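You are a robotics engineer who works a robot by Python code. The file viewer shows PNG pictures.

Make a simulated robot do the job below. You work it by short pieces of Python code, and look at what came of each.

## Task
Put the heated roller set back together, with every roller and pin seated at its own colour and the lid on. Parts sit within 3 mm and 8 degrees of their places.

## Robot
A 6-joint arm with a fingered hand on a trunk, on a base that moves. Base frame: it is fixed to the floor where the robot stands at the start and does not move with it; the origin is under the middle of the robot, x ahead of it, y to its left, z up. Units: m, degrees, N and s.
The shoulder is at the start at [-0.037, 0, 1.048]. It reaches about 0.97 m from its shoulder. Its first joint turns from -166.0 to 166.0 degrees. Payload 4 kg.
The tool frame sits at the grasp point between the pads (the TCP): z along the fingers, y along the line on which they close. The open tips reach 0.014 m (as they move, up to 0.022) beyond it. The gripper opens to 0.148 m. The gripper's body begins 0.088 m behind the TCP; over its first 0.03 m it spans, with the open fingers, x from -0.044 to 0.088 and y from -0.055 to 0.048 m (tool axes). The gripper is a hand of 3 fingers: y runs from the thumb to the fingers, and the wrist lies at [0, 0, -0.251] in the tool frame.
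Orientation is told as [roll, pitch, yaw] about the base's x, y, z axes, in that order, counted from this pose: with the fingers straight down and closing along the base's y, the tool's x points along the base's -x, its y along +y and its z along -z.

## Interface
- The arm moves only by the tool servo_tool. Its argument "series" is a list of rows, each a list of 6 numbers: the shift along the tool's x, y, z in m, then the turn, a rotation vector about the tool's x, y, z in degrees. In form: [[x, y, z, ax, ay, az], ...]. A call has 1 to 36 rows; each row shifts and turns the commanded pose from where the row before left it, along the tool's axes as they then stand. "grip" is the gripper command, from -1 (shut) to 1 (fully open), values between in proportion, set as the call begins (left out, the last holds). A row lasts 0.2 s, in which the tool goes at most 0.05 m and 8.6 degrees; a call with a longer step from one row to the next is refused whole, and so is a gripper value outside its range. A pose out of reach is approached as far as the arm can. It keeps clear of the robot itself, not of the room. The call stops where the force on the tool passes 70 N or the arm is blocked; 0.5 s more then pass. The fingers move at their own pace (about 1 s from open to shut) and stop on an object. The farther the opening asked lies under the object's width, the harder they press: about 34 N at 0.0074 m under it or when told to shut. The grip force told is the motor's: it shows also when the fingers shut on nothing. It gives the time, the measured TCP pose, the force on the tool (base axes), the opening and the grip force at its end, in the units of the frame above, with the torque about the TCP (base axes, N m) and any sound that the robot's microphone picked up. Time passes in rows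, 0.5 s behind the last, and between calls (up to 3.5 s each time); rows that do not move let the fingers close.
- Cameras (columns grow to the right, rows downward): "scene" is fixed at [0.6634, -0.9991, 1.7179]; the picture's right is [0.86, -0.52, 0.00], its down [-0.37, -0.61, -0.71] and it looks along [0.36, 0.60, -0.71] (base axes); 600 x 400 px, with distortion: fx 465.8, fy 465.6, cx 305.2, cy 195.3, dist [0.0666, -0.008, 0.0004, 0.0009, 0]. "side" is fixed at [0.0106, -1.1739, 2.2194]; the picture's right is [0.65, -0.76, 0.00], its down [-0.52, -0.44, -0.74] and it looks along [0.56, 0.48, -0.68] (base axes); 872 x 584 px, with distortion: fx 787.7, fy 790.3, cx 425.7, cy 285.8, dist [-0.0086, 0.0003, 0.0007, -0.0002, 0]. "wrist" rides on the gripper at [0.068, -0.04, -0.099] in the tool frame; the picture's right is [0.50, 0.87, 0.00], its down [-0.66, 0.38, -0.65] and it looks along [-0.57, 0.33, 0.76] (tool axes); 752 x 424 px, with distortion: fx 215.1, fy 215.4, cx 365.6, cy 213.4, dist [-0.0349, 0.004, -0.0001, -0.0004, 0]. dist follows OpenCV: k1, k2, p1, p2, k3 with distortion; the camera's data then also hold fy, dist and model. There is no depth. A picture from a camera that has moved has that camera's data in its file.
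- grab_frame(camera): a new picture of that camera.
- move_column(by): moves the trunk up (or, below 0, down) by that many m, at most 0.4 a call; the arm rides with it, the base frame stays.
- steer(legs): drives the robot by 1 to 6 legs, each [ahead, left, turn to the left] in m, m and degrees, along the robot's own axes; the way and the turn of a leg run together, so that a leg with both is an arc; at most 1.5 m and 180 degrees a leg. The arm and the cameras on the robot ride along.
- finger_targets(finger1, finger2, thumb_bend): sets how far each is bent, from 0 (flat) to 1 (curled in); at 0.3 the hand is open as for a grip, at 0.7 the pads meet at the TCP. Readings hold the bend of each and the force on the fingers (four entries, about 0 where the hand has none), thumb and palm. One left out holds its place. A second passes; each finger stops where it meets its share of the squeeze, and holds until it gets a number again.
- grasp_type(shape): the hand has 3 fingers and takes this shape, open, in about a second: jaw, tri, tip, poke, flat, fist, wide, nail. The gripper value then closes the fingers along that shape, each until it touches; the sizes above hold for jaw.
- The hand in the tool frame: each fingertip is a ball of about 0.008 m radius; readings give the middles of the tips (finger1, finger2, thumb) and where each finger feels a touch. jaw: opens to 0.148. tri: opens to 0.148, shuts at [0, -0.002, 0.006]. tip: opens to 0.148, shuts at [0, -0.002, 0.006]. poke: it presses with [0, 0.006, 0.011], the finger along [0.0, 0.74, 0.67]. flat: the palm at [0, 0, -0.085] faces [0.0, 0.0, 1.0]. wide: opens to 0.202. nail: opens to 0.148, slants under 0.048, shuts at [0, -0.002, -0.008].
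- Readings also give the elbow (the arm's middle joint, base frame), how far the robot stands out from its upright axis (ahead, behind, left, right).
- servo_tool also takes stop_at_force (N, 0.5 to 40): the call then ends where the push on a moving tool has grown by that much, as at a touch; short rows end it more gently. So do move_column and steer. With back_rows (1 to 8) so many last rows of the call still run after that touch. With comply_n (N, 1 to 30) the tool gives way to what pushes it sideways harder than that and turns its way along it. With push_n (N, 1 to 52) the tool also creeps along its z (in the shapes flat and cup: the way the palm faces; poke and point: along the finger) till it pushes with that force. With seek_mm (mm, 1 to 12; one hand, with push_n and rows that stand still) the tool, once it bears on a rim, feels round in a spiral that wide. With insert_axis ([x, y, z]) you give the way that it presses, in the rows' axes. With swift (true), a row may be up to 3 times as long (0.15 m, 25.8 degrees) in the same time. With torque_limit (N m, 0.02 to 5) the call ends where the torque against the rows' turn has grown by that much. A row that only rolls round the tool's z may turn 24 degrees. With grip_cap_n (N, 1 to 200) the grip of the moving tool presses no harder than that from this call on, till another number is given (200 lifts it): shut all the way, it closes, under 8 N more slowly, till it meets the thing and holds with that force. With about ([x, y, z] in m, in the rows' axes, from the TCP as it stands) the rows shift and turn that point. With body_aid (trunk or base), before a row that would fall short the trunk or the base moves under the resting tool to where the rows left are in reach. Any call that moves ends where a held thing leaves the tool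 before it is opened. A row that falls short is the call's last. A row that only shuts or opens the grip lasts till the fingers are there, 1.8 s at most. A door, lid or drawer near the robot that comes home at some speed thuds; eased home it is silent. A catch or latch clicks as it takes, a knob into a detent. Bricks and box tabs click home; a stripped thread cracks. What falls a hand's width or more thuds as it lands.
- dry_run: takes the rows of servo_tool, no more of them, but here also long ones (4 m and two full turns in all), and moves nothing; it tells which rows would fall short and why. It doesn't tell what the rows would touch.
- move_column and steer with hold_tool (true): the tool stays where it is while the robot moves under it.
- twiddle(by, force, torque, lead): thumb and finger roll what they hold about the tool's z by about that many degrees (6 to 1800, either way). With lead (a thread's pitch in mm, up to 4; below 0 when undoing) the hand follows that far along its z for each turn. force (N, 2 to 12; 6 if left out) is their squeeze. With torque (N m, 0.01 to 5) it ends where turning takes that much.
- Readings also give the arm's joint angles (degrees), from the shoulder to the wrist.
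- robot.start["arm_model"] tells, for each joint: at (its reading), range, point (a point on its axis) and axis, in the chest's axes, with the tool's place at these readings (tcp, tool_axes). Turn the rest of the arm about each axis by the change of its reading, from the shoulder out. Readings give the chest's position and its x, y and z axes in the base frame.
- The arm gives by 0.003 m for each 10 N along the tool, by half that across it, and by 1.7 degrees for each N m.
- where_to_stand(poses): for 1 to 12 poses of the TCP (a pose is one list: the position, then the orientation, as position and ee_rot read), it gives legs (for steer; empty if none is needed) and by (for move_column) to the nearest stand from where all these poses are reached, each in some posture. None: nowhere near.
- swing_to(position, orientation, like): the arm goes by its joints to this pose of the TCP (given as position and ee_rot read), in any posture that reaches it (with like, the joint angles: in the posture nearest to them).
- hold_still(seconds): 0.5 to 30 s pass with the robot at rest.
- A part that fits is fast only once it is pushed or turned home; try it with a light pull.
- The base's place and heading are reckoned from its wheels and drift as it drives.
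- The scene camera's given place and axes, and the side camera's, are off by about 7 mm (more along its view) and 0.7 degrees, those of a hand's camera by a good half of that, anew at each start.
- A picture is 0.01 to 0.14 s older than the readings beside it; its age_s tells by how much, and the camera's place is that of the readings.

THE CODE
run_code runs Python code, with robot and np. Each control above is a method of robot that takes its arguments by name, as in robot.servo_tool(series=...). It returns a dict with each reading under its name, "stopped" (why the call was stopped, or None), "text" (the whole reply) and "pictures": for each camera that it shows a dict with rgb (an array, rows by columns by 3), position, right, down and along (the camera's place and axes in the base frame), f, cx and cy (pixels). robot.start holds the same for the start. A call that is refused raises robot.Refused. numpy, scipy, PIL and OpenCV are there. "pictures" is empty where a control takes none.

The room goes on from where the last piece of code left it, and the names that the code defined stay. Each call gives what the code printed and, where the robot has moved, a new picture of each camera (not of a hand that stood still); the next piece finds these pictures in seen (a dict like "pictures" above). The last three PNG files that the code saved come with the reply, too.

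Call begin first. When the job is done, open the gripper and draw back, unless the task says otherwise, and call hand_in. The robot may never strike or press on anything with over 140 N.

Request:
begin()

```text
The code runs in /workdir/runs/start0.
time_s: 0.0
position: [0.2631, -0.3094, 1.0601]
ee_rot: [0.0, 0.0, 0.0]
wrist_force: [0.4, -0.2, 0.4]
torque: [-0.02, -0.02, 0.02]
finger_gap: 0.1481
grip_force: 0.2
shape: jaw
bend: [0.3, 0.3, 0.3]
finger forces: [0.1, 0.0, 0.0, 0.1, 0.0, 0.0]
fingertips: [[0.0703, 0.0406, 0.0053], [-0.071, 0.0417, 0.006], [-0.0003, -0.0816, 0.006]]
joint angles: [51.2, 2.6, 0.0, 103.7, 8.7, 67.5, -144.1]
elbow: [0.0631, -0.0422, 1.4075]
trunk travel left (down, up): [-0.199, 0.118]
robot x, y, heading: [0.0005, 0.003, -0.2]
stands out: [0.346, 0.309, 0.343, 0.4]
chest position: [-0.067, 0.0011, 1.0539]
chest axes: [[0.9838, 0.0, -0.1792], [0.0, 1.0, 0.0], [0.1792, 0.0, 0.9838]]
at 0 s; pictures: scene, wrist, side
```

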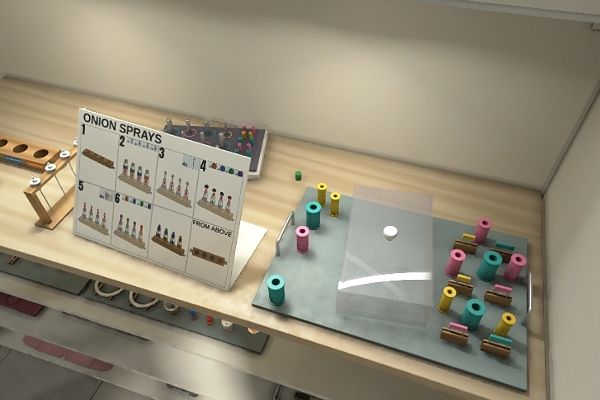

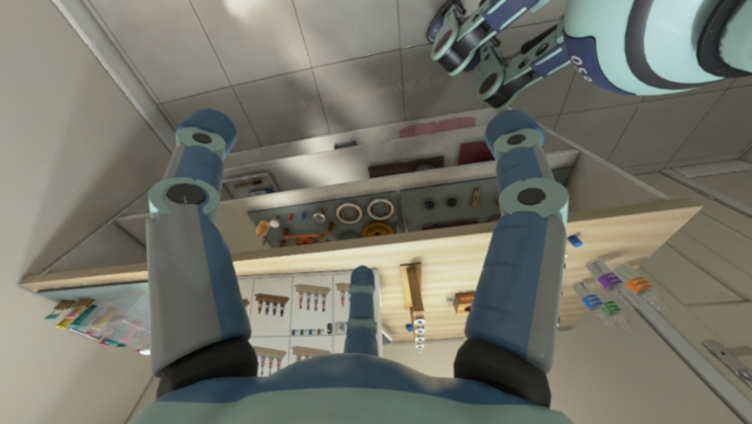

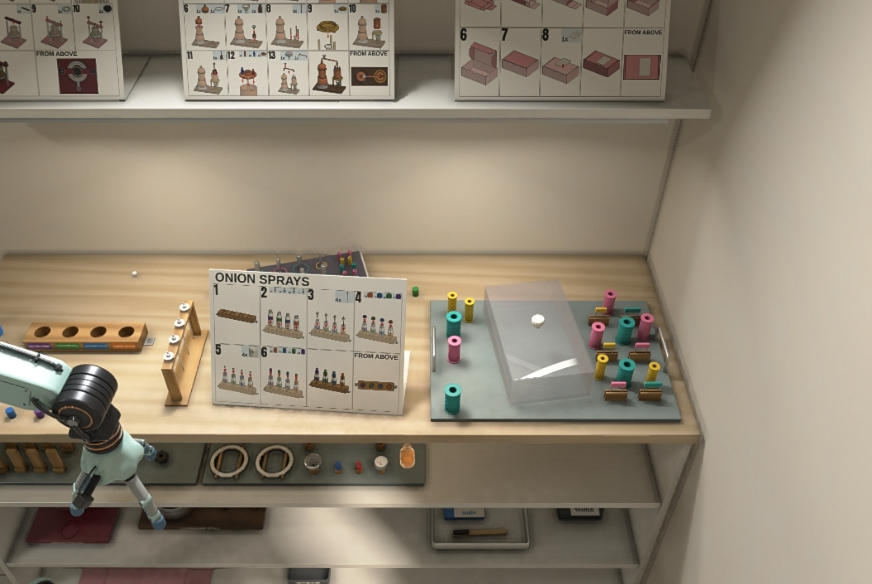

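```python
import numpy as np, cv2, os
from PIL import Image
print(os.getcwd())
print({k:v for k,v in robot.start.items() if k not in ('pictures','text')})
P=robot.start['pictures']
for k,v in P.items():
    print(k,{a:b for a,b in v.items() if a!='rgb'})
def crop(img,box,s,name):
    x0,y0,x1,y1=box
    im=Image.fromarray(img[y0:y1,x0:x1]).resize((int((x1-x0)*s),int((y1-y0)*s)),Image.BICUBIC)
    im.save(name)
crop(P['scene']['rgb'],(140,100,320,200),6,'a.png')
crop(P['scene']['rgb'],(240,160,560,400),4,'b.png')
crop(P['side']['rgb'],(400,260,700,440),4,'c.png')
```

```text
/workdir/runs/start0
{'stopped': None, 'time_s': 0.0, 'position': [0.2631, -0.3094, 1.0601], 'ee_rot': [0.0, 0.0, 0.0], 'wrist_force': [0.4, -0.2, 0.4], 'torque': [-0.02, -0.02, 0.02], 'finger_gap': 0.1481, 'grip_force': 0.2, 'shape': 'jaw', 'bend': [0.3, 0.3, 0.3], 'finger forces': [0.1, 0.0, 0.0, 0.1, 0.0, 0.0], 'fingertips': [[0.0703, 0.0406, 0.0053], [-0.071, 0.0417, 0.006], [-0.0003, -0.0816, 0.006]], 'joint angles': [51.2, 2.6, 0.0, 103.7, 8.7, 67.5, -144.1], 'elbow': [0.0631, -0.0422, 1.4075], 'trunk travel left (down, up)': [-0.199, 0.118], 'robot x, y, heading': [0.0005, 0.003, -0.2], 'stands out': [0.346, 0.309, 0.343, 0.4], 'chest position': [-0.067, 0.0011, 1.0539], 'chest axes': [[0.9838, 0.0, -0.1792], [0.0, 1.0, 0.0], [0.1792, 0.0, 0.9838]], 'arm_model': {'at': [51.21, 2.56, 0.0, 103.67, 8.69, 67.5, -144.11], 'range': [[-164.0, 164.0], [-84.0, 118.0], [0.0, 0.0], [2.0, 147.0], [-164.0, 164.0], [-115.0, 115.0], [-172.0, 172.0]], 'point': [[0.03, 0.0, -0.1675], [0.03, 0.0, 0.0], [0.0331, -0.0039, 0.1122], [0.0643, -0.0426, 0.3723], [0.1374, -0.1337, 0.3779], [0.2788, -0.3096, 0.3123], [0.2913, -0.3096, 0.2434]], 'axis': [[0.0, 0.0, -1.0], [0.7795, 0.6264, 0.0], [0.0, 0.0, 0.0], [0.7795,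 0.6264, 0.0], [0.6015, -0.7484, -0.2794], [0.797, 0.5863, 0.1451], [0.1792, -0.0001, -0.9838]], 'slides': [False, False, False, False, False, False, False], 'tcp': [0.3237, -0.3096, 0.0657], 'tool_axes': [[-0.9838, -0.0002, -0.1792], [-0.0001, 1.0, -0.0001], [0.1792, -0.0001, -0.9838]]}}
scene {'position': array([ 0.6634, -0.9991,  1.7179]), 'right': array([ 0.8564, -0.5164,  0.    ]), 'down': array([-0.3657, -0.6065, -0.706 ]), 'along': array([ 0.3645,  0.6046, -0.7083]), 'f': 465.8, 'cx': 305.2, 'cy': 195.3, 'fy': 465.6, 'dist': array([ 0.0666, -0.008 ,  0.0004,  0.0009,  0.    ]), 'model': 'radial', 'age_s': 0.024}
wrist {'position': array([ 0.195 , -0.3492,  1.1582]), 'right': array([-4.998e-01,  8.661e-01, -3.000e-04]), 'down': array([0.6554, 0.3784, 0.6536]), 'along': array([ 0.5662,  0.3265, -0.7569]), 'f': 215.1, 'cx': 365.6, 'cy': 213.4, 'fy': 215.4, 'dist': array([-0.0349,  0.004 , -0.0001, -0.0004,  0.    ]), 'model': 'radial', 'age_s': 0.035}
side {'position': array([ 0.0106, -1.1739,  2.2194]), 'right': array([ 0.6454, -0.7638,  0.    ]), 'down': array([-0.5162, -0.4362, -0.7371]), 'along': array([ 0.563 ,  0.4757, -0.6758]), 'f': 787.7, 'cx': 425.7, 'cy': 285.8, 'fy': 790.3, 'dist': array([-0.0086,  0.0003,  0.0007, -0.0002,  0.    ]), 'model': 'radial', 'age_s': 0.03}
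at 0 s; pictures: a.png, b.png, c.png
```

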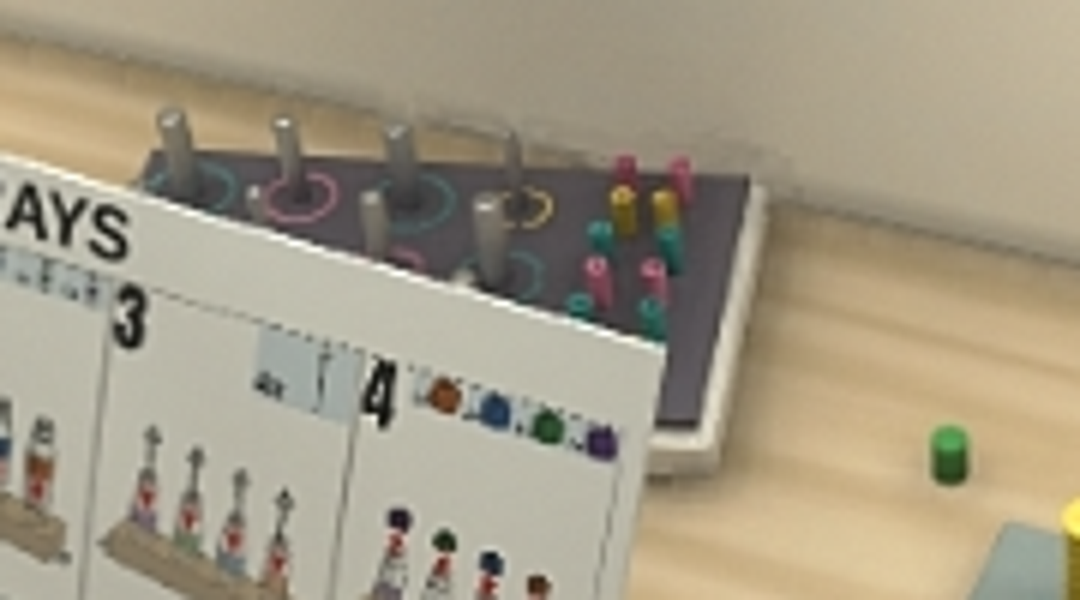

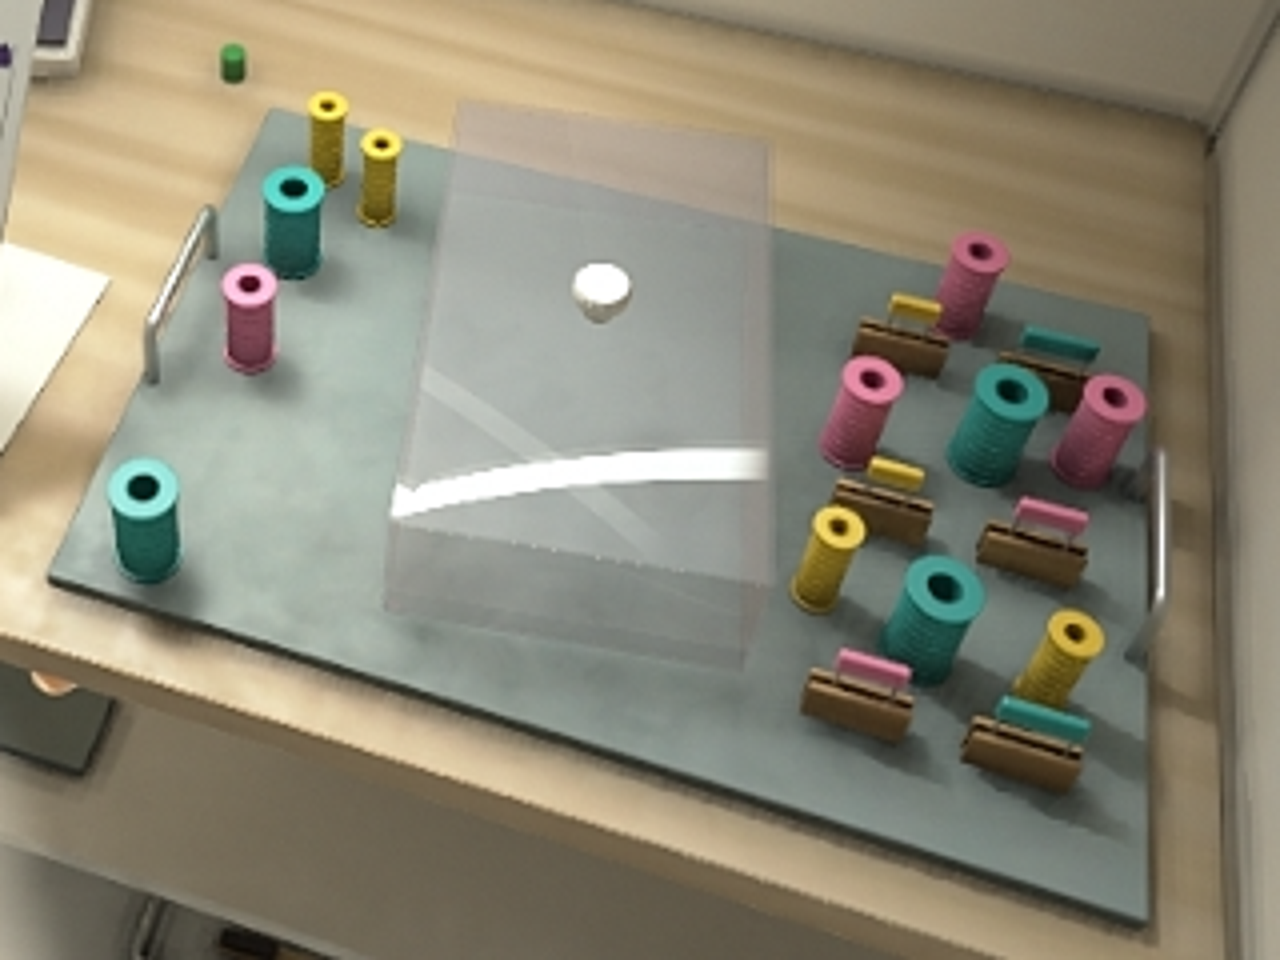

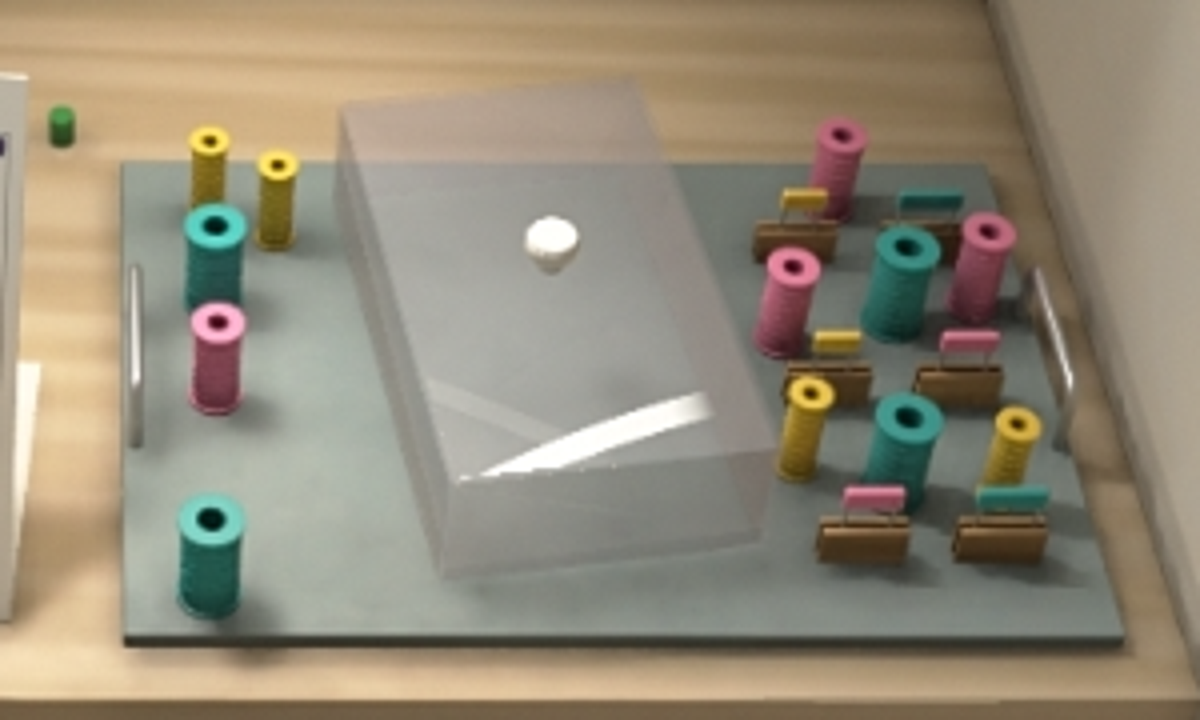

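```python
from scipy.spatial.transform import Rotation as Rot
def camR(c): return np.array([c['right'],c['down'],c['along']],float)
def Kmat(c): return np.array([[c['f'],0,c['cx']],[0,c.get('fy',c['f']),c['cy']],[0,0,1]],float)
def ray(c,u,v):
    p=cv2.undistortPointsIter(np.array([[[u,v]]],float),Kmat(c),np.array(c['dist'],float),None,None,(cv2.TERM_CRITERIA_COUNT|cv2.TERM_CRITERIA_EPS,50,1e-10))[0,0]
    d=camR(c).T@np.array([p[0],p[1],1]); return np.array(c['position'],float),d/np.linalg.norm(d)
def proj(c,X):
    X=np.atleast_2d(np.array(X,float)); Y=(X-np.array(c['position']))@camR(c).T
    p,_=cv2.projectPoints(Y,np.zeros(3),np.zeros(3),Kmat(c),np.array(c['dist'],float)); return p[:,0,:]
def tri(obs):
    A=np.zeros((3,3));b=np.zeros(3);rs=[]
    for c,u,v in obs:
        o,d=ray(c,u,v);M=np.eye(3)-np.outer(d,d);A+=M;b+=M@o;rs.append((o,M))
    X=np.linalg.solve(A,b);return X,[round(float(np.linalg.norm(M@(X-o))),4) for o,M in rs]
def onz(c,u,v,z):
    o,d=ray(c,u,v);return o+d*(z-o[2])/d[2]
np.set_printoptions(precision=4,suppress=True,linewidth=160)
sc,sd=P['scene'],P['side']
def S(u,v): return (sc,240+(u+.5)/4-.5,160+(v+.5)/4-.5)
def D(u,v): return (sd,400+(u+.5)/4-.5,260+(v+.5)/4-.5)
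pts={'trayFL':((50,577),(125,635)),'trayFR':((1146,917),(1123,636)),'trayBL':((270,110),(122,165)),'trayBR':((1148,315),(985,165)),
'y1':((328,105),(209,141)),'y2':((381,144),(277,165)),'t1':((293,187),(214,226)),'p1':((249,284),(217,322)),'t2':((143,487),(210,519)),
'p2':((980,251),(841,134)),'p3':((872,379),(793,266)),'t3':((1010,391),(906,246)),'p4':((1114,397),(988,231)),'y3':((839,526),(811,393)),'t4':((942,586),(908,417)),'y4':((1075,633),(1017,424)),
'knob':((601,283),(552,234)),'lidFL':((393,516),(457,482)),'lidFR':((771,585),(776,448)),'lidBL':((459,101),(341,105)),'lidBR':((771,142),(635,76)),
'pinY1':((915,307),(804,199)),'pinT1':((1059,344),(930,200)),'pinY2':((896,472),(837,341)),'pinP1':((1053,514),(970,341)),'pinP2':((873,668),(874,497)),'pinT2':((1043,718),(1013,497)),'green':((233,52),(62,113))}
T0={}
for k,(a,b) in pts.items():
    T0[k],e=tri([S(*a),D(*b)]);print(k,T0[k],e)
for k,a,b in [('signTL',(80,108),(209,269)),('signTR',(250,157),(406,279)),('signBR',(228,290),(404,414)),('signBL',(74,237),(213,404)),('baseBR',(267,130),(362,251))]:
    T0[k],e=tri([(sc,*a),(sd,*b)]);print(k,T0[k],e)
crop(P['side']['rgb'],(230,230,430,310),6,'a.png')
```

```text
trayFL [ 0.8454 -0.4791  0.8369] [0.0068, 0.0068]
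trayFR [ 1.2427 -0.8902  0.7793] [0.0046, 0.0046]
trayBL [ 1.1208 -0.2488  0.8546] [0.0087, 0.0087]
trayBR [ 1.5208 -0.645   0.8061] [0.0089, 0.0089]
y1 [ 1.1203 -0.3179  0.9171] [0.0083, 0.0083]
y2 [ 1.1304 -0.3621  0.9163] [0.008, 0.008]
t1 [ 1.0677 -0.3633  0.9134] [0.0083, 0.0083]
p1 [ 1.0092 -0.4119  0.9103] [0.0076, 0.0076]
t2 [ 0.8958 -0.4968  0.9037] [0.0072, 0.0072]
p2 [ 1.381  -0.6035  0.9078] [0.0077, 0.0077]
p3 [ 1.2753 -0.634   0.8939] [0.0075, 0.0075]
t3 [ 1.343  -0.673   0.8829] [0.007, 0.007]
p4 [ 1.4066 -0.6971  0.8623] [0.0072, 0.0072]
y3 [ 1.2019 -0.6907  0.8833] [0.0072, 0.0072]
t4 [ 1.2288 -0.7396  0.8738] [0.0068, 0.0068]
y4 [ 1.2809 -0.7855  0.8541] [0.0057, 0.0057]
knob [ 1.1496 -0.5422  0.9577] [0.0073, 0.0073]
lidFL [ 0.9869 -0.5921  0.9266] [0.0089, 0.0089]
lidFR [ 1.1403 -0.7032  0.8975] [0.0061, 0.0061]
lidBL [ 1.1761 -0.3748  0.9404] [0.0077, 0.0077]
lidBR [ 1.3105 -0.4971  0.9418] [0.0072, 0.0072]
pinY1 [ 1.3336 -0.6077  0.8907] [0.0083, 0.0083]
pinT1 [ 1.3996 -0.6596  0.8722] [0.0078, 0.0078]
pinY2 [ 1.2621 -0.6752  0.8676] [0.0075, 0.0075]
pinP1 [ 1.3326 -0.7283  0.8448] [0.0069, 0.0069]
pinP2 [ 1.172  -0.7523  0.8639] [0.0064, 0.0064]
pinT2 [ 1.2355 -0.8085  0.8475] [0.0058, 0.0058]
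green [ 1.1217 -0.1989  0.868 ] [0.0081, 0.0081]
signTL [0.6854 0.0068 1.1067] [0.0071, 0.0071]
signTR [ 0.9311 -0.341   1.1112] [0.0073, 0.0073]
signBR [ 0.8131 -0.4283  0.8454] [0.0089, 0.0089]
signBL [ 0.5627 -0.0805  0.832 ] [0.004, 0.004]
baseBR [ 1.1281 -0.0091  0.884 ] [0.0087, 0.0087]
at 0 s; pictures: a.png
```

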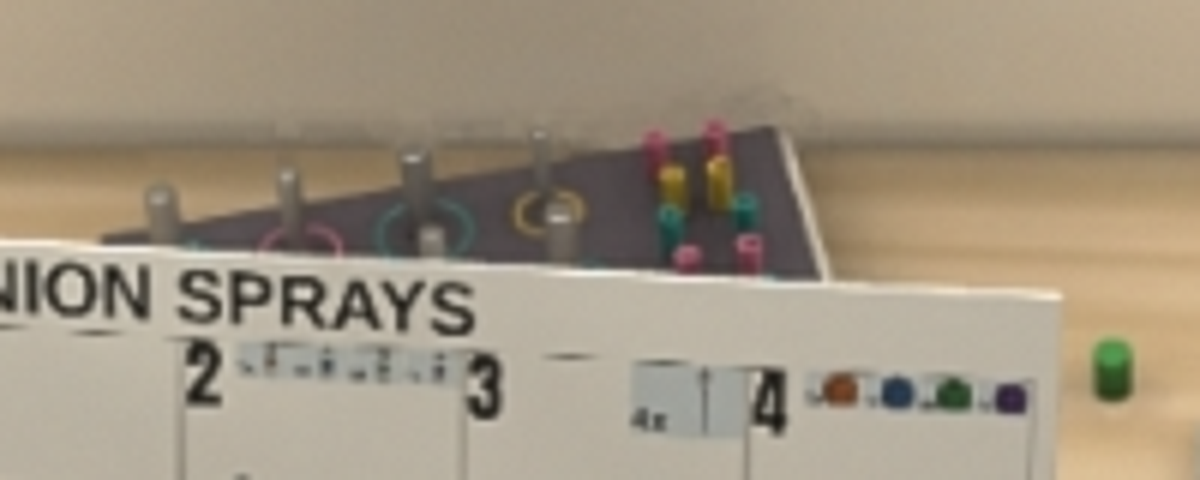

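```python
for z in (0.82,0.84,0.86):
  print('z',z)
  for k in ('trayFL','trayFR','trayBL','trayBR'):
    a,b=pts[k]; print(k,onz(*S(*a),z),onz(*D(*b),z))
z=0.84
for nm,uv in [('edgeL',(150,433)),('edgeR',(700,434)),('backL',(20,254)),('backR',(645,255))]:
    print(nm,onz(sd,*uv,z))
for nm,uv in [('edgeL',(0,244)),('edgeR',(440,380)),('backL',(10,76)),('backR',(541,192))]:
    print(nm,onz(sc,*uv,z))
# shelf corner
print(tri([(sc,595,22),(sd,709,110)]))
for p in ([1.0,0.0,0.93,0,0,40],[1.12,-0.03,0.93,0,0,40],[1.38,-0.6,0.9,0,0,40]):
    print(robot.where_to_stand(poses=[p]))
```

```text
z 0.82
trayFL [ 0.8512 -0.4613  0.82  ] [ 0.852  -0.4781  0.82  ]
trayFR [ 1.2161 -0.8908  0.82  ] [ 1.2094 -0.9025  0.82  ]
trayBL [ 1.1466 -0.208   0.82  ] [ 1.14   -0.2345  0.82  ]
trayBR [ 1.514  -0.6413  0.82  ] [ 1.499  -0.6592  0.82  ]
z 0.84
trayFL [ 0.847  -0.4733  0.84  ] [ 0.84  -0.488  0.84 ]
trayFR [ 1.2038 -0.8932  0.84  ] [ 1.1923 -0.9063  0.84  ]
trayBL [ 1.1358 -0.2256  0.84  ] [ 1.1239 -0.2479  0.84  ]
trayBR [ 1.4951 -0.6493  0.84  ] [ 1.4778 -0.6665  0.84  ]
z 0.86
trayFL [ 0.8428 -0.4852  0.86  ] [ 0.8279 -0.498   0.86  ]
trayFR [ 1.1915 -0.8956  0.86  ] [ 1.1751 -0.9102  0.86  ]
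trayBL [ 1.125  -0.2433  0.86  ] [ 1.1078 -0.2614  0.86  ]
trayBR [ 1.4761 -0.6573  0.86  ] [ 1.4565 -0.6739  0.86  ]
edgeL [ 0.419  -0.0509  0.84  ]
edgeR [ 1.1817 -0.9578  0.84  ]
backL [0.5462 0.7215 0.84  ]
backR [ 1.6373 -0.5772  0.84  ]
edgeL [ 0.4156 -0.0168  0.84  ]
edgeR [ 1.0788 -0.8021  0.84  ]
backL [0.5427 0.775  0.84  ]
backR [ 1.6535 -0.5598  0.84  ]
(array([ 1.1741, -0.769 ,  1.5264]), [0.0391, 0.0391])
{'stopped': None, 'text': 'legs: None\nby: None', 'legs': None, 'by': None, 'pictures': {}}
{'stopped': None, 'text': 'legs: None\nby: None', 'legs': None, 'by': None, 'pictures': {}}
{'stopped': None, 'text': 'legs: None\nby: None', 'legs': None, 'by': None, 'pictures': {}}
at 0 s; pictures: scene, wrist, side
```

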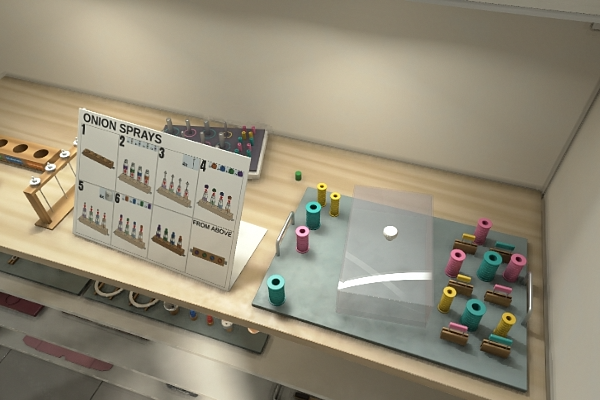

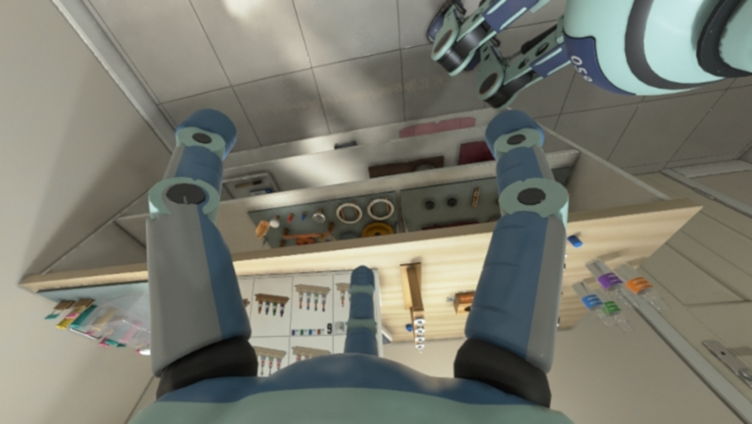

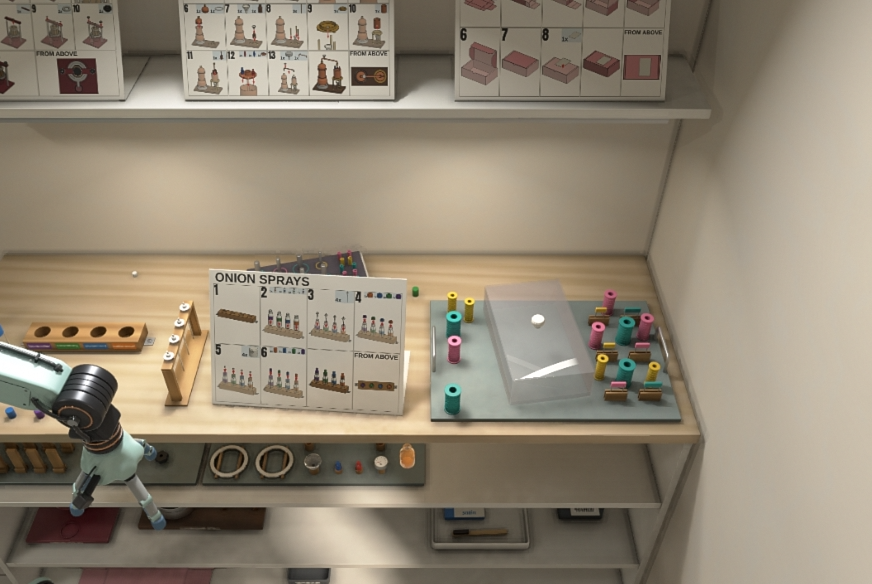

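```python
R0=np.diag([-1.,1,-1])
def e2R(e): return Rot.from_euler('xyz',e,degrees=True).as_matrix()@R0
def R2e(R): return Rot.from_matrix(R@R0.T).as_euler('xyz',degrees=True)
ST={'r':robot.start}
def upd(r):
    if 'position' in r: ST['r']=r
    return r
def pos(): return np.array(ST['r']['position'],float)
def ori(): return e2R(ST['r']['ee_rot'])
def brief(r=None):
    r=r or ST['r']
    print('t',r['time_s'],'p',r['position'],'e',r['ee_rot'],'F',r['wrist_force'],'T',r['torque'],'gap',r['finger_gap'],'gf',r['grip_force'],'stop',r['stopped'],'\n   q',r['joint angles'],'elb',r['elbow'],'base',r['robot x, y, heading'],'trunk',r['trunk travel left (down, up)'])
def rows_to(p0,Ra,p1,Rb,step=0.03,astep=7.,n=None):
    rv=Rot.from_matrix(Ra.T@Rb).as_rotvec()
    if n is None: n=int(max(1,np.ceil(np.linalg.norm(p1-p0)/step),np.ceil(np.degrees(np.linalg.norm(rv))/astep)))
    rows=[];R=Ra.copy();dR=Rot.from_rotvec(rv/n).as_matrix()
    for i in range(n):
        rows.append([float(x) for x in np.r_[R.T@((p1-p0)/n),np.degrees(rv/n)]]);R=R@dR
    return rows
def servo(rows,**k):
    r=None
    for i in range(0,len(rows),36):
        r=upd(robot.servo_tool(series=rows[i:i+36],**k))
        if r['stopped']: break
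    return r
def goto(p=None,R=None,step=0.03,astep=7.,**k):
    p=pos() if p is None else np.array(p,float); R=ori() if R is None else R
    return servo(rows_to(pos(),ori(),p,R,step,astep),**k)
def grab(c='wrist'):
    r=robot.grab_frame(camera=c); upd(r); return r['pictures'][c]
def save(c,name,s=1): 
    im=c['rgb'] if isinstance(c,dict) else c
    Image.fromarray(im).resize((int(im.shape[1]*s),int(im.shape[0]*s)),Image.BICUBIC).save(name)
r=goto([0.263,-0.309,1.15],e2R([0,0,-110]));brief();print(r['text']);print(r.keys())
c1=grab();save(c1,'a.png')
r=goto(None,e2R([0,0,-250]));brief()
```

```text
t 3.6 p [0.2625, -0.3103, 1.1497] e [-0.1, -0.1, -110.1] F [-0.8, -0.9, -0.2] T [0.0, 0.01, -0.02] gap 0.1481 gf 0.0 stop None 
   q [53.0, 0.2, 0.0, 91.7, 8.3, 82.0, -33.7] elb [0.0523, -0.0308, 1.409] base [0.0005, 0.003, -0.2] trunk [-0.199, 0.118]
time_s: 3.6
position: [0.2625, -0.3103, 1.1497]
ee_rot: [-0.1, -0.1, -110.1]
wrist_force: [-0.8, -0.9, -0.2]
torque: [0.0, 0.01, -0.02]
finger_gap: 0.1481
grip_force: 0.0
shape: jaw
bend: [0.3, 0.3, 0.3]
finger forces: [0.0, 0.0, 0.0, 0.1, 0.0, 0.1]
fingertips: [[0.0703, 0.0406, 0.0053], [-0.071, 0.0417, 0.006], [-0.0003, -0.0816, 0.006]]
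joint angles: [53.0, 0.2, 0.0, 91.7, 8.3, 82.0, -33.7]
elbow: [0.0523, -0.0308, 1.409]
joints allow a turn about the tool's z of: [200.0, -130.0]
trunk travel left (down, up): [-0.199, 0.118]
robot x, y, heading: [0.0005, 0.003, -0.2]
stands out: [0.337, 0.309, 0.343, 0.399]
chest position: [-0.0671, 0.0012, 1.0539]
chest axes: [[0.9838, 0.0, -0.1791], [0.0, 1.0, -0.0001], [0.1791, 0.0001, 0.9838]]
dict_keys(['stopped', 'text', 'time_s', 'position', 'ee_rot', 'wrist_force', 'torque', 'finger_gap', 'grip_force', 'shape', 'bend', 'finger forces', 'fingertips', 'joint angles', 'elbow', "joints allow a turn about the tool's z of", 'trunk travel left (down, up)', 'robot x, y, heading', 'stands out', 'chest position', 'chest axes', 'pictures'])
t 8.0 p [0.2633, -0.3104, 1.1478] e [0.0, 0.0, 110.3] F [-0.8, 0.4, 0.0] T [-0.01, -0.02, -0.05] gap 0.1481 gf 0.0 stop None 
   q [53.2, 0.4, 0.0, 91.7, 8.4, 81.8, 105.8] elb [0.0547, -0.0323, 1.4097] base [0.0005, 0.003, -0.2] trunk [-0.199, 0.118]
at 8 s; pictures: scene, wrist, side, a.png
```

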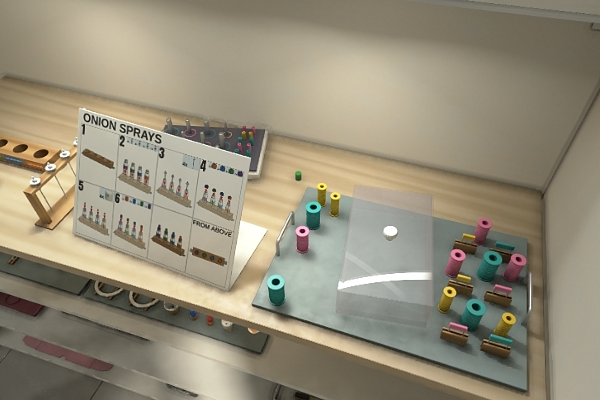

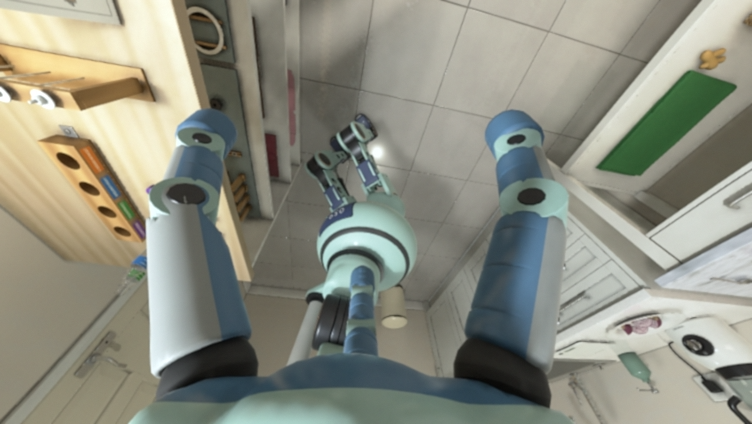

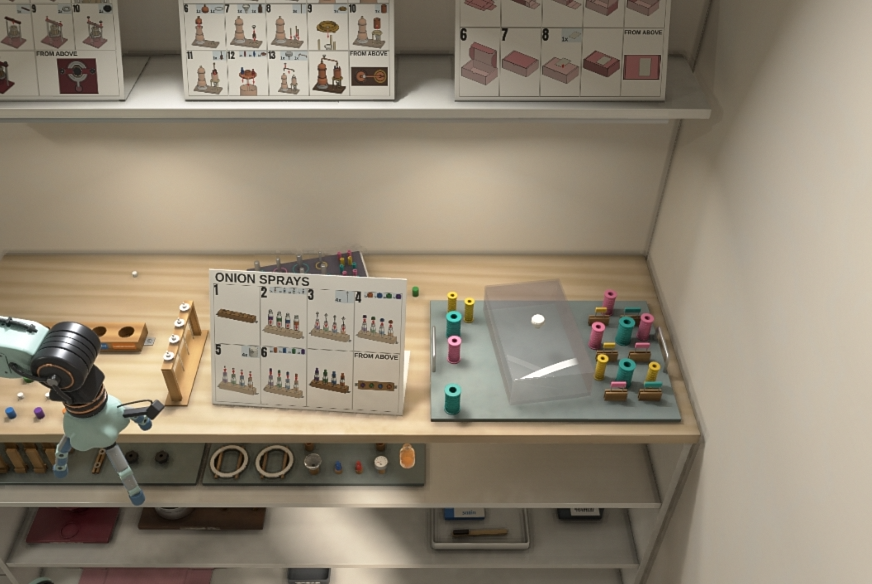

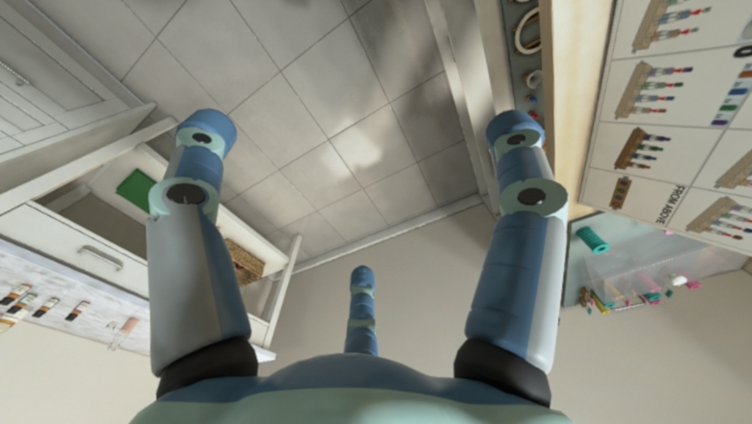

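```python
c2=seen['wrist']
crop(c2['rgb'],(230,60,480,360),4,'a.png')
hd=np.radians(40.1)
Wd=np.array([np.cos(hd),np.sin(hd),0]);Ud=np.array([np.sin(hd),-np.cos(hd),0]);Zd=np.array([0,0,1.])
def uw(p): p=np.array(p);return np.array([p@Ud,p@Wd,p[2]])
def xy(u,w,z): return u*Ud+w*Wd+z*Zd
for uv in [(365,128),(322,160)]: print(onz(c2,*uv,0.1))
for uv in [(186,0),(200,80),(240,270)]: print('edge',uw(onz(c2,*uv,0.84)),uw(onz(c2,*uv,0.80)))
for k,v in T0.items(): print(k,uw(v))
```

```text
[ 0.0206 -0.1028  0.1   ]
[0.039  0.2075 0.1   ]
edge [0.4772 0.2671 0.84  ] [0.4766 0.2918 0.8   ]
edge [0.377  0.2762 0.84  ] [0.3664 0.3018 0.8   ]
edge [-0.1778  0.3169  0.84  ] [-0.243   0.3466  0.8   ]
trayFL [0.9111 0.3381 0.8369]
trayFR [1.4814 0.3771 0.7793]
trayBL [0.9123 0.6971 0.8546]
trayBR [1.473  0.7478 0.8061]
y1 [0.9648 0.6522 0.9171]
y2 [1.0051 0.6315 0.9163]
t1 [0.9656 0.5827 0.9134]
p1 [0.9651 0.5066 0.9103]
t2 [0.957  0.3652 0.9037]
p2 [1.3512 0.6676 0.9078]
p3 [1.3064 0.5671 0.8939]
t3 [1.3798 0.5938 0.8829]
p4 [1.4392 0.627  0.8623]
y3 [1.3025 0.4745 0.8833]
t4 [1.3572 0.4635 0.8738]
y4 [1.4259 0.4739 0.8541]
knob [1.1552 0.5301 0.9577]
lidFL [1.0886 0.3735 0.9266]
lidFR [1.2724 0.4192 0.8975]
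lidBL [1.0443 0.6582 0.9404]
lidBR [1.2244 0.6822 0.9418]
pinY1 [1.3238 0.6287 0.8907]
pinT1 [1.4061 0.6457 0.8722]
pinY2 [1.3294 0.5305 0.8676]
pinP1 [1.4155 0.5502 0.8448]
pinP2 [1.3303 0.4119 0.8639]
pinT2 [1.4143 0.4242 0.8475]
green [0.8746 0.7299 0.868 ]
signTL [0.4363 0.5287 1.1067]
signTR [0.8606 0.4926 1.1112]
signBR [0.8513 0.3461 0.8454]
signBL [0.424  0.3786 0.832 ]
baseBR [0.7336 0.857  0.884 ]
at 8 s; pictures: a.png
```

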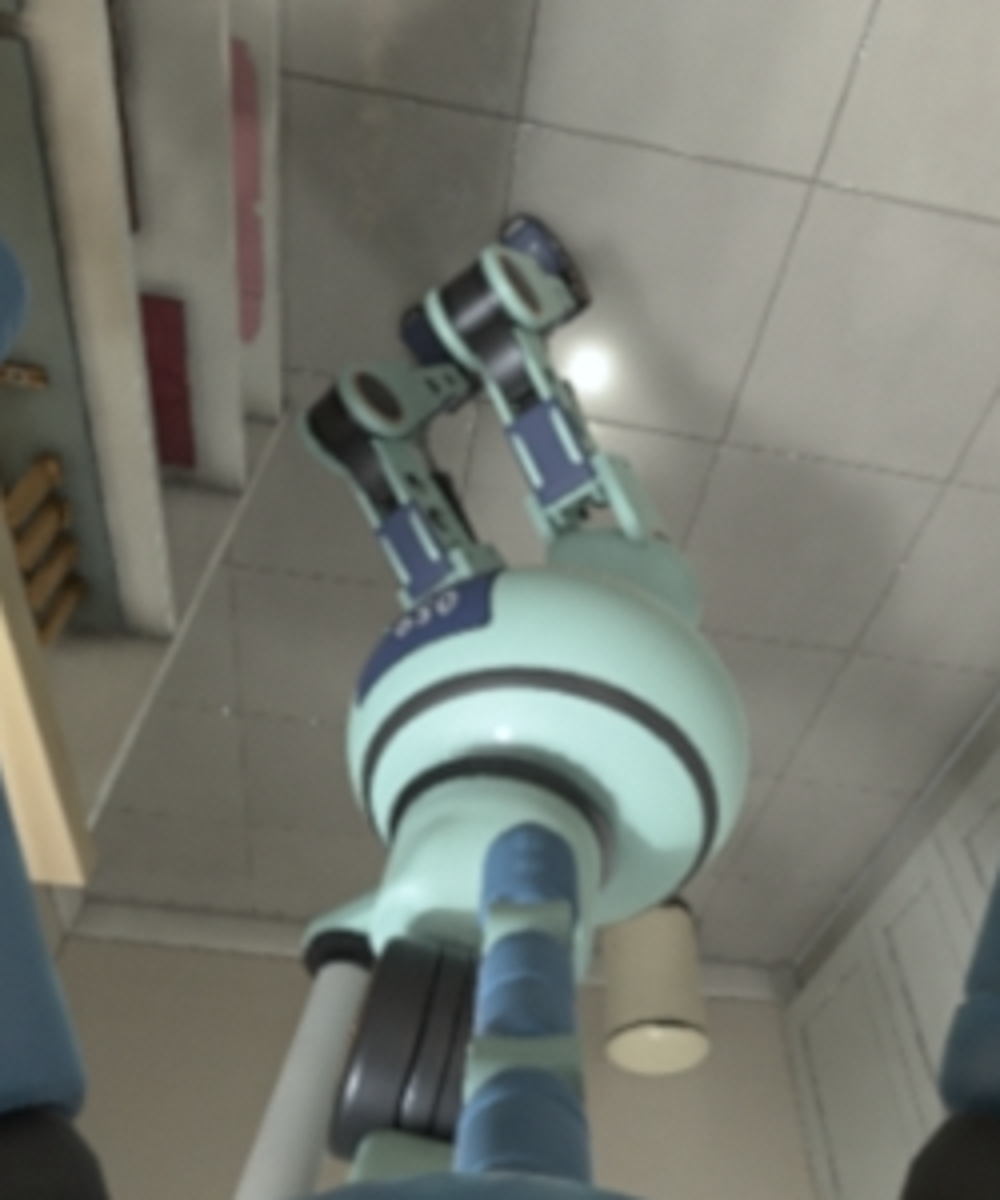

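```python
import time
for u in (0.6,1.0,1.35):
  for w in (0.45,0.6,0.7,0.75,0.8,0.85):
    p=xy(u,w,0.93)
    r=robot.where_to_stand(poses=[[*map(float,p),0,0,-50.]])
    s=''
    if r['legs']:
        x,y,h=0.0005,0.003,-0.2
        s=str(r['legs'])
    print(u,w,r['legs'],r['by'])
```

```text
0.6 0.45 [[0.225, -0.3, 0.0]] 0.0
0.6 0.6 [[0.375, -0.45, 0.0]] 0.1
0.6 0.7 None None
0.6 0.75 None None
0.6 0.8 None None
0.6 0.85 None None
1.0 0.45 [[0.45, -0.525, 0.0]] 0.1
1.0 0.6 [[0.525, -0.6, 0.0]] 0.1
1.0 0.7 None None
1.0 0.75 None None
1.0 0.8 None None
1.0 0.85 None None
1.35 0.45 [[0.675, -0.825, 0.0]] 0.1
1.35 0.6 [[0.75, -0.9, 0.0]] 0.1
1.35 0.7 None None
1.35 0.75 None None
1.35 0.8 None None
1.35 0.85 None None
at 8 s; pictures: scene, wrist, side
```

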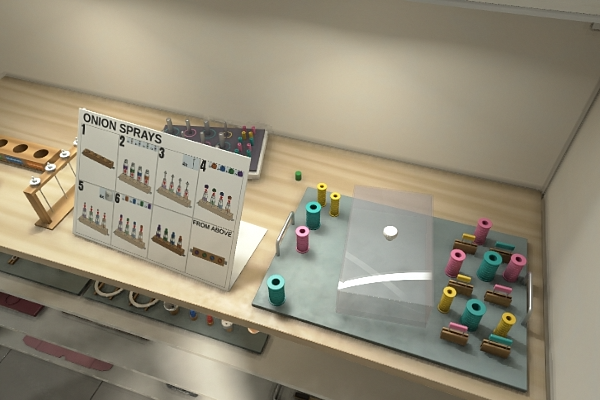

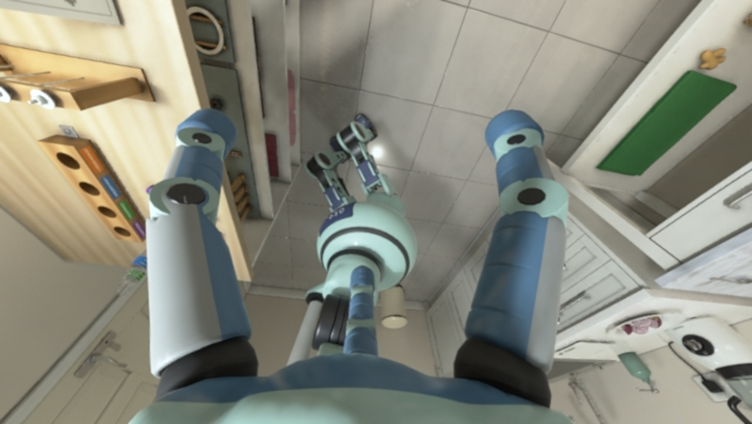

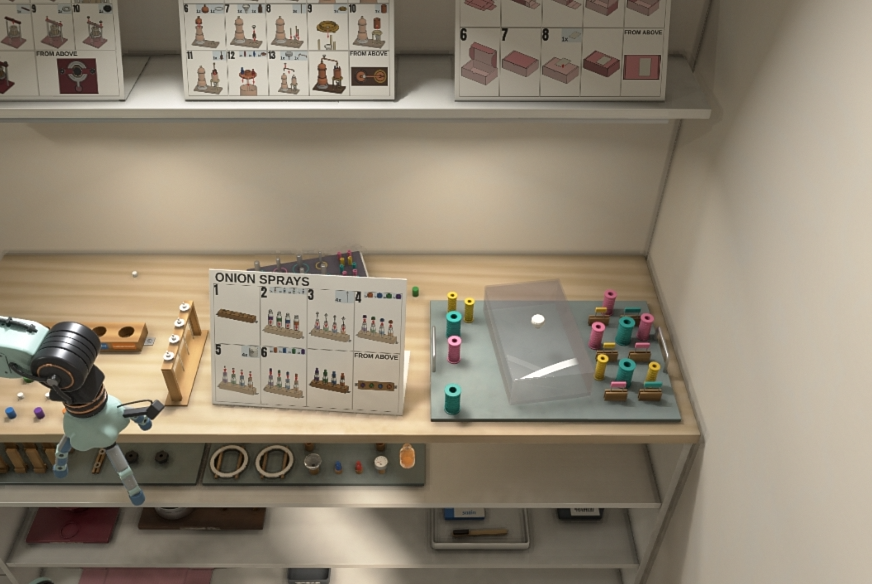

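```python
for uv in [(563,165),(430,305),(640,95)]: print('floor',uw(onz(c2,*uv,0.0)))
for uv in [(300,0),(300,160)]: print('shelf foot',uw(onz(c2,*uv,0.0)),uw(onz(c2,*uv,0.1)))
r=upd(robot.move_column(by=0.118));print(r['text'])
c3=grab();crop(c3['rgb'],(230,60,480,360),4,'a.png')
```

```text
floor [ 0.0679 -1.3767  0.    ]
floor [-1.9002 -1.2184  0.    ]
floor [ 0.5176 -1.4823  0.    ]
shelf foot [0.5392 0.3071 0.    ] [0.5348 0.2837 0.1   ]
shelf foot [-0.2118  0.314   0.    ] [-0.156   0.2901  0.1   ]
time_s: 10.0
position: [0.2614, -0.3098, 1.2646]
ee_rot: [-0.2, 0.0, 110.4]
wrist_force: [0.0, -0.7, 0.8]
torque: [0.03, -0.02, -0.01]
finger_gap: 0.1481
grip_force: 0.1
shape: jaw
bend: [0.3, 0.3, 0.3]
finger forces: [0.0, 0.1, 0.1, 0.0, 0.0, 0.1]
fingertips: [[0.0703, 0.0406, 0.0053], [-0.071, 0.0417, 0.006], [-0.0003, -0.0816, 0.006]]
joint angles: [51.8, 1.3, 0.0, 96.4, 3.2, 79.8, 107.3]
elbow: [0.0499, -0.0387, 1.5396]
trunk travel left (down, up): [-0.317, 0.0]
robot x, y, heading: [0.0005, 0.003, -0.2]
stands out: [0.349, 0.26, 0.343, 0.401]
chest position: [-0.0378, -0.0008, 1.1707]
chest axes: [[0.9978, 0.0, -0.0662], [0.0, 1.0, 0.0001], [0.0662, -0.0001, 0.9978]]
at 10 s; pictures: scene, wrist, side, a.png
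```

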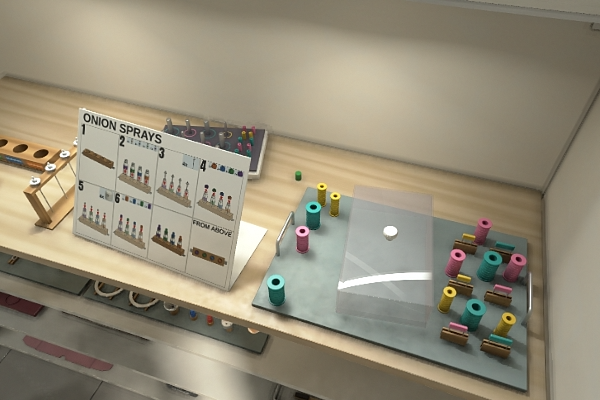

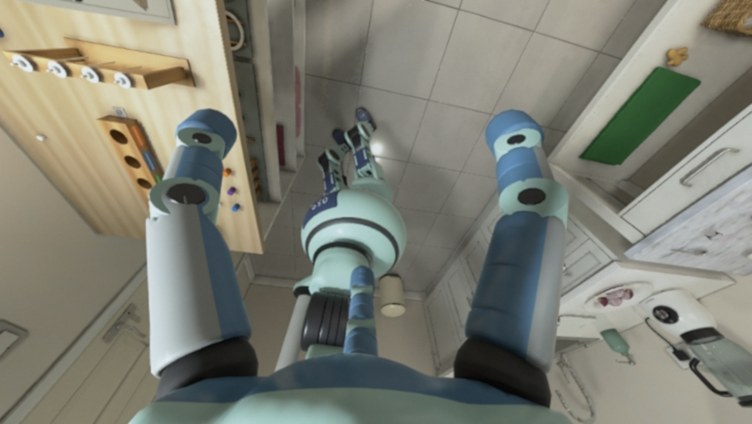

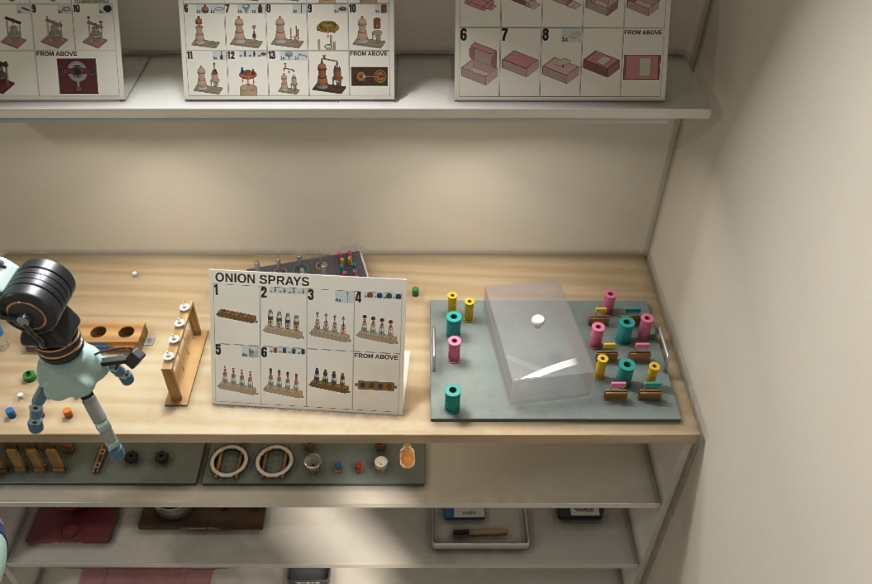

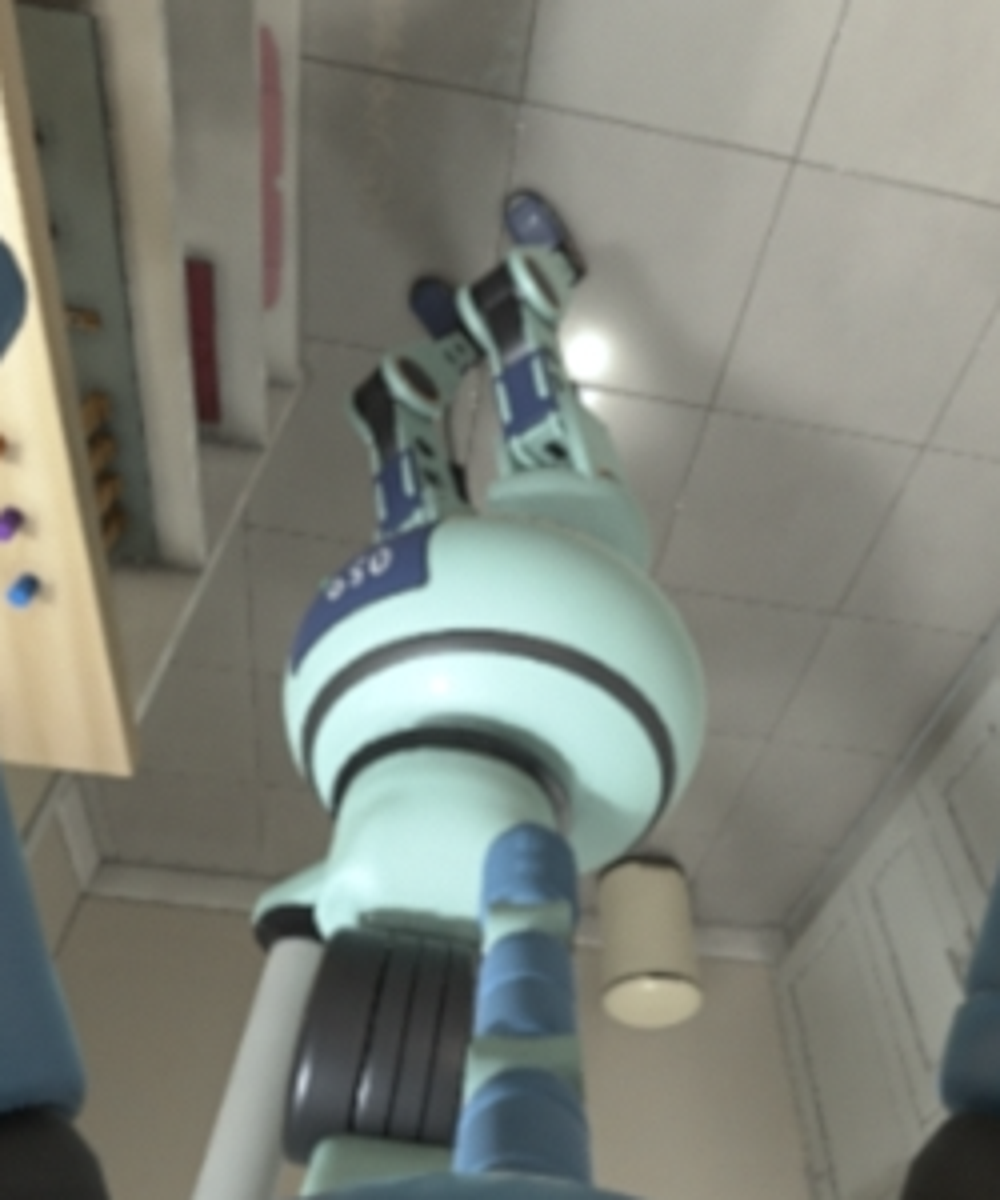

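```python
r=upd(robot.steer(legs=[[-0.06,-0.05,0],[0,0,40.3],[0,-0.8,0]]));print(r['text'])
print(uw([*r['robot x, y, heading'][:2],0]))
```

```text
time_s: 19.7
position: [0.8367, -0.7246, 1.2674]
ee_rot: [-0.3, 0.0, 148.7]
wrist_force: [0.3, -0.3, 0.7]
torque: [0.02, 0.0, 0.01]
finger_gap: 0.1481
grip_force: 0.1
shape: jaw
bend: [0.3, 0.3, 0.3]
finger forces: [0.0, 0.1, 0.1, 0.0, 0.0, 0.1]
fingertips: [[0.0703, 0.0406, 0.0053], [-0.071, 0.0417, 0.006], [-0.0003, -0.0816, 0.006]]
joint angles: [51.8, 1.3, 0.0, 96.2, 3.3, 79.9, 107.3]
elbow: [0.5002, -0.6444, 1.5391]
trunk travel left (down, up): [-0.317, 0.0]
robot x, y, heading: [0.4405, -0.6452, 38.4]
stands out: [0.351, 0.26, 0.342, 0.401]
chest position: [0.4106, -0.6672, 1.1705]
chest axes: [[0.7829, 0.6184, -0.0675], [-0.6198, 0.7847, 0.0006], [0.0533, 0.0413, 0.9977]]
[ 0.7773 -0.0786  0.    ]
at 20 s; pictures: scene, wrist, side
```

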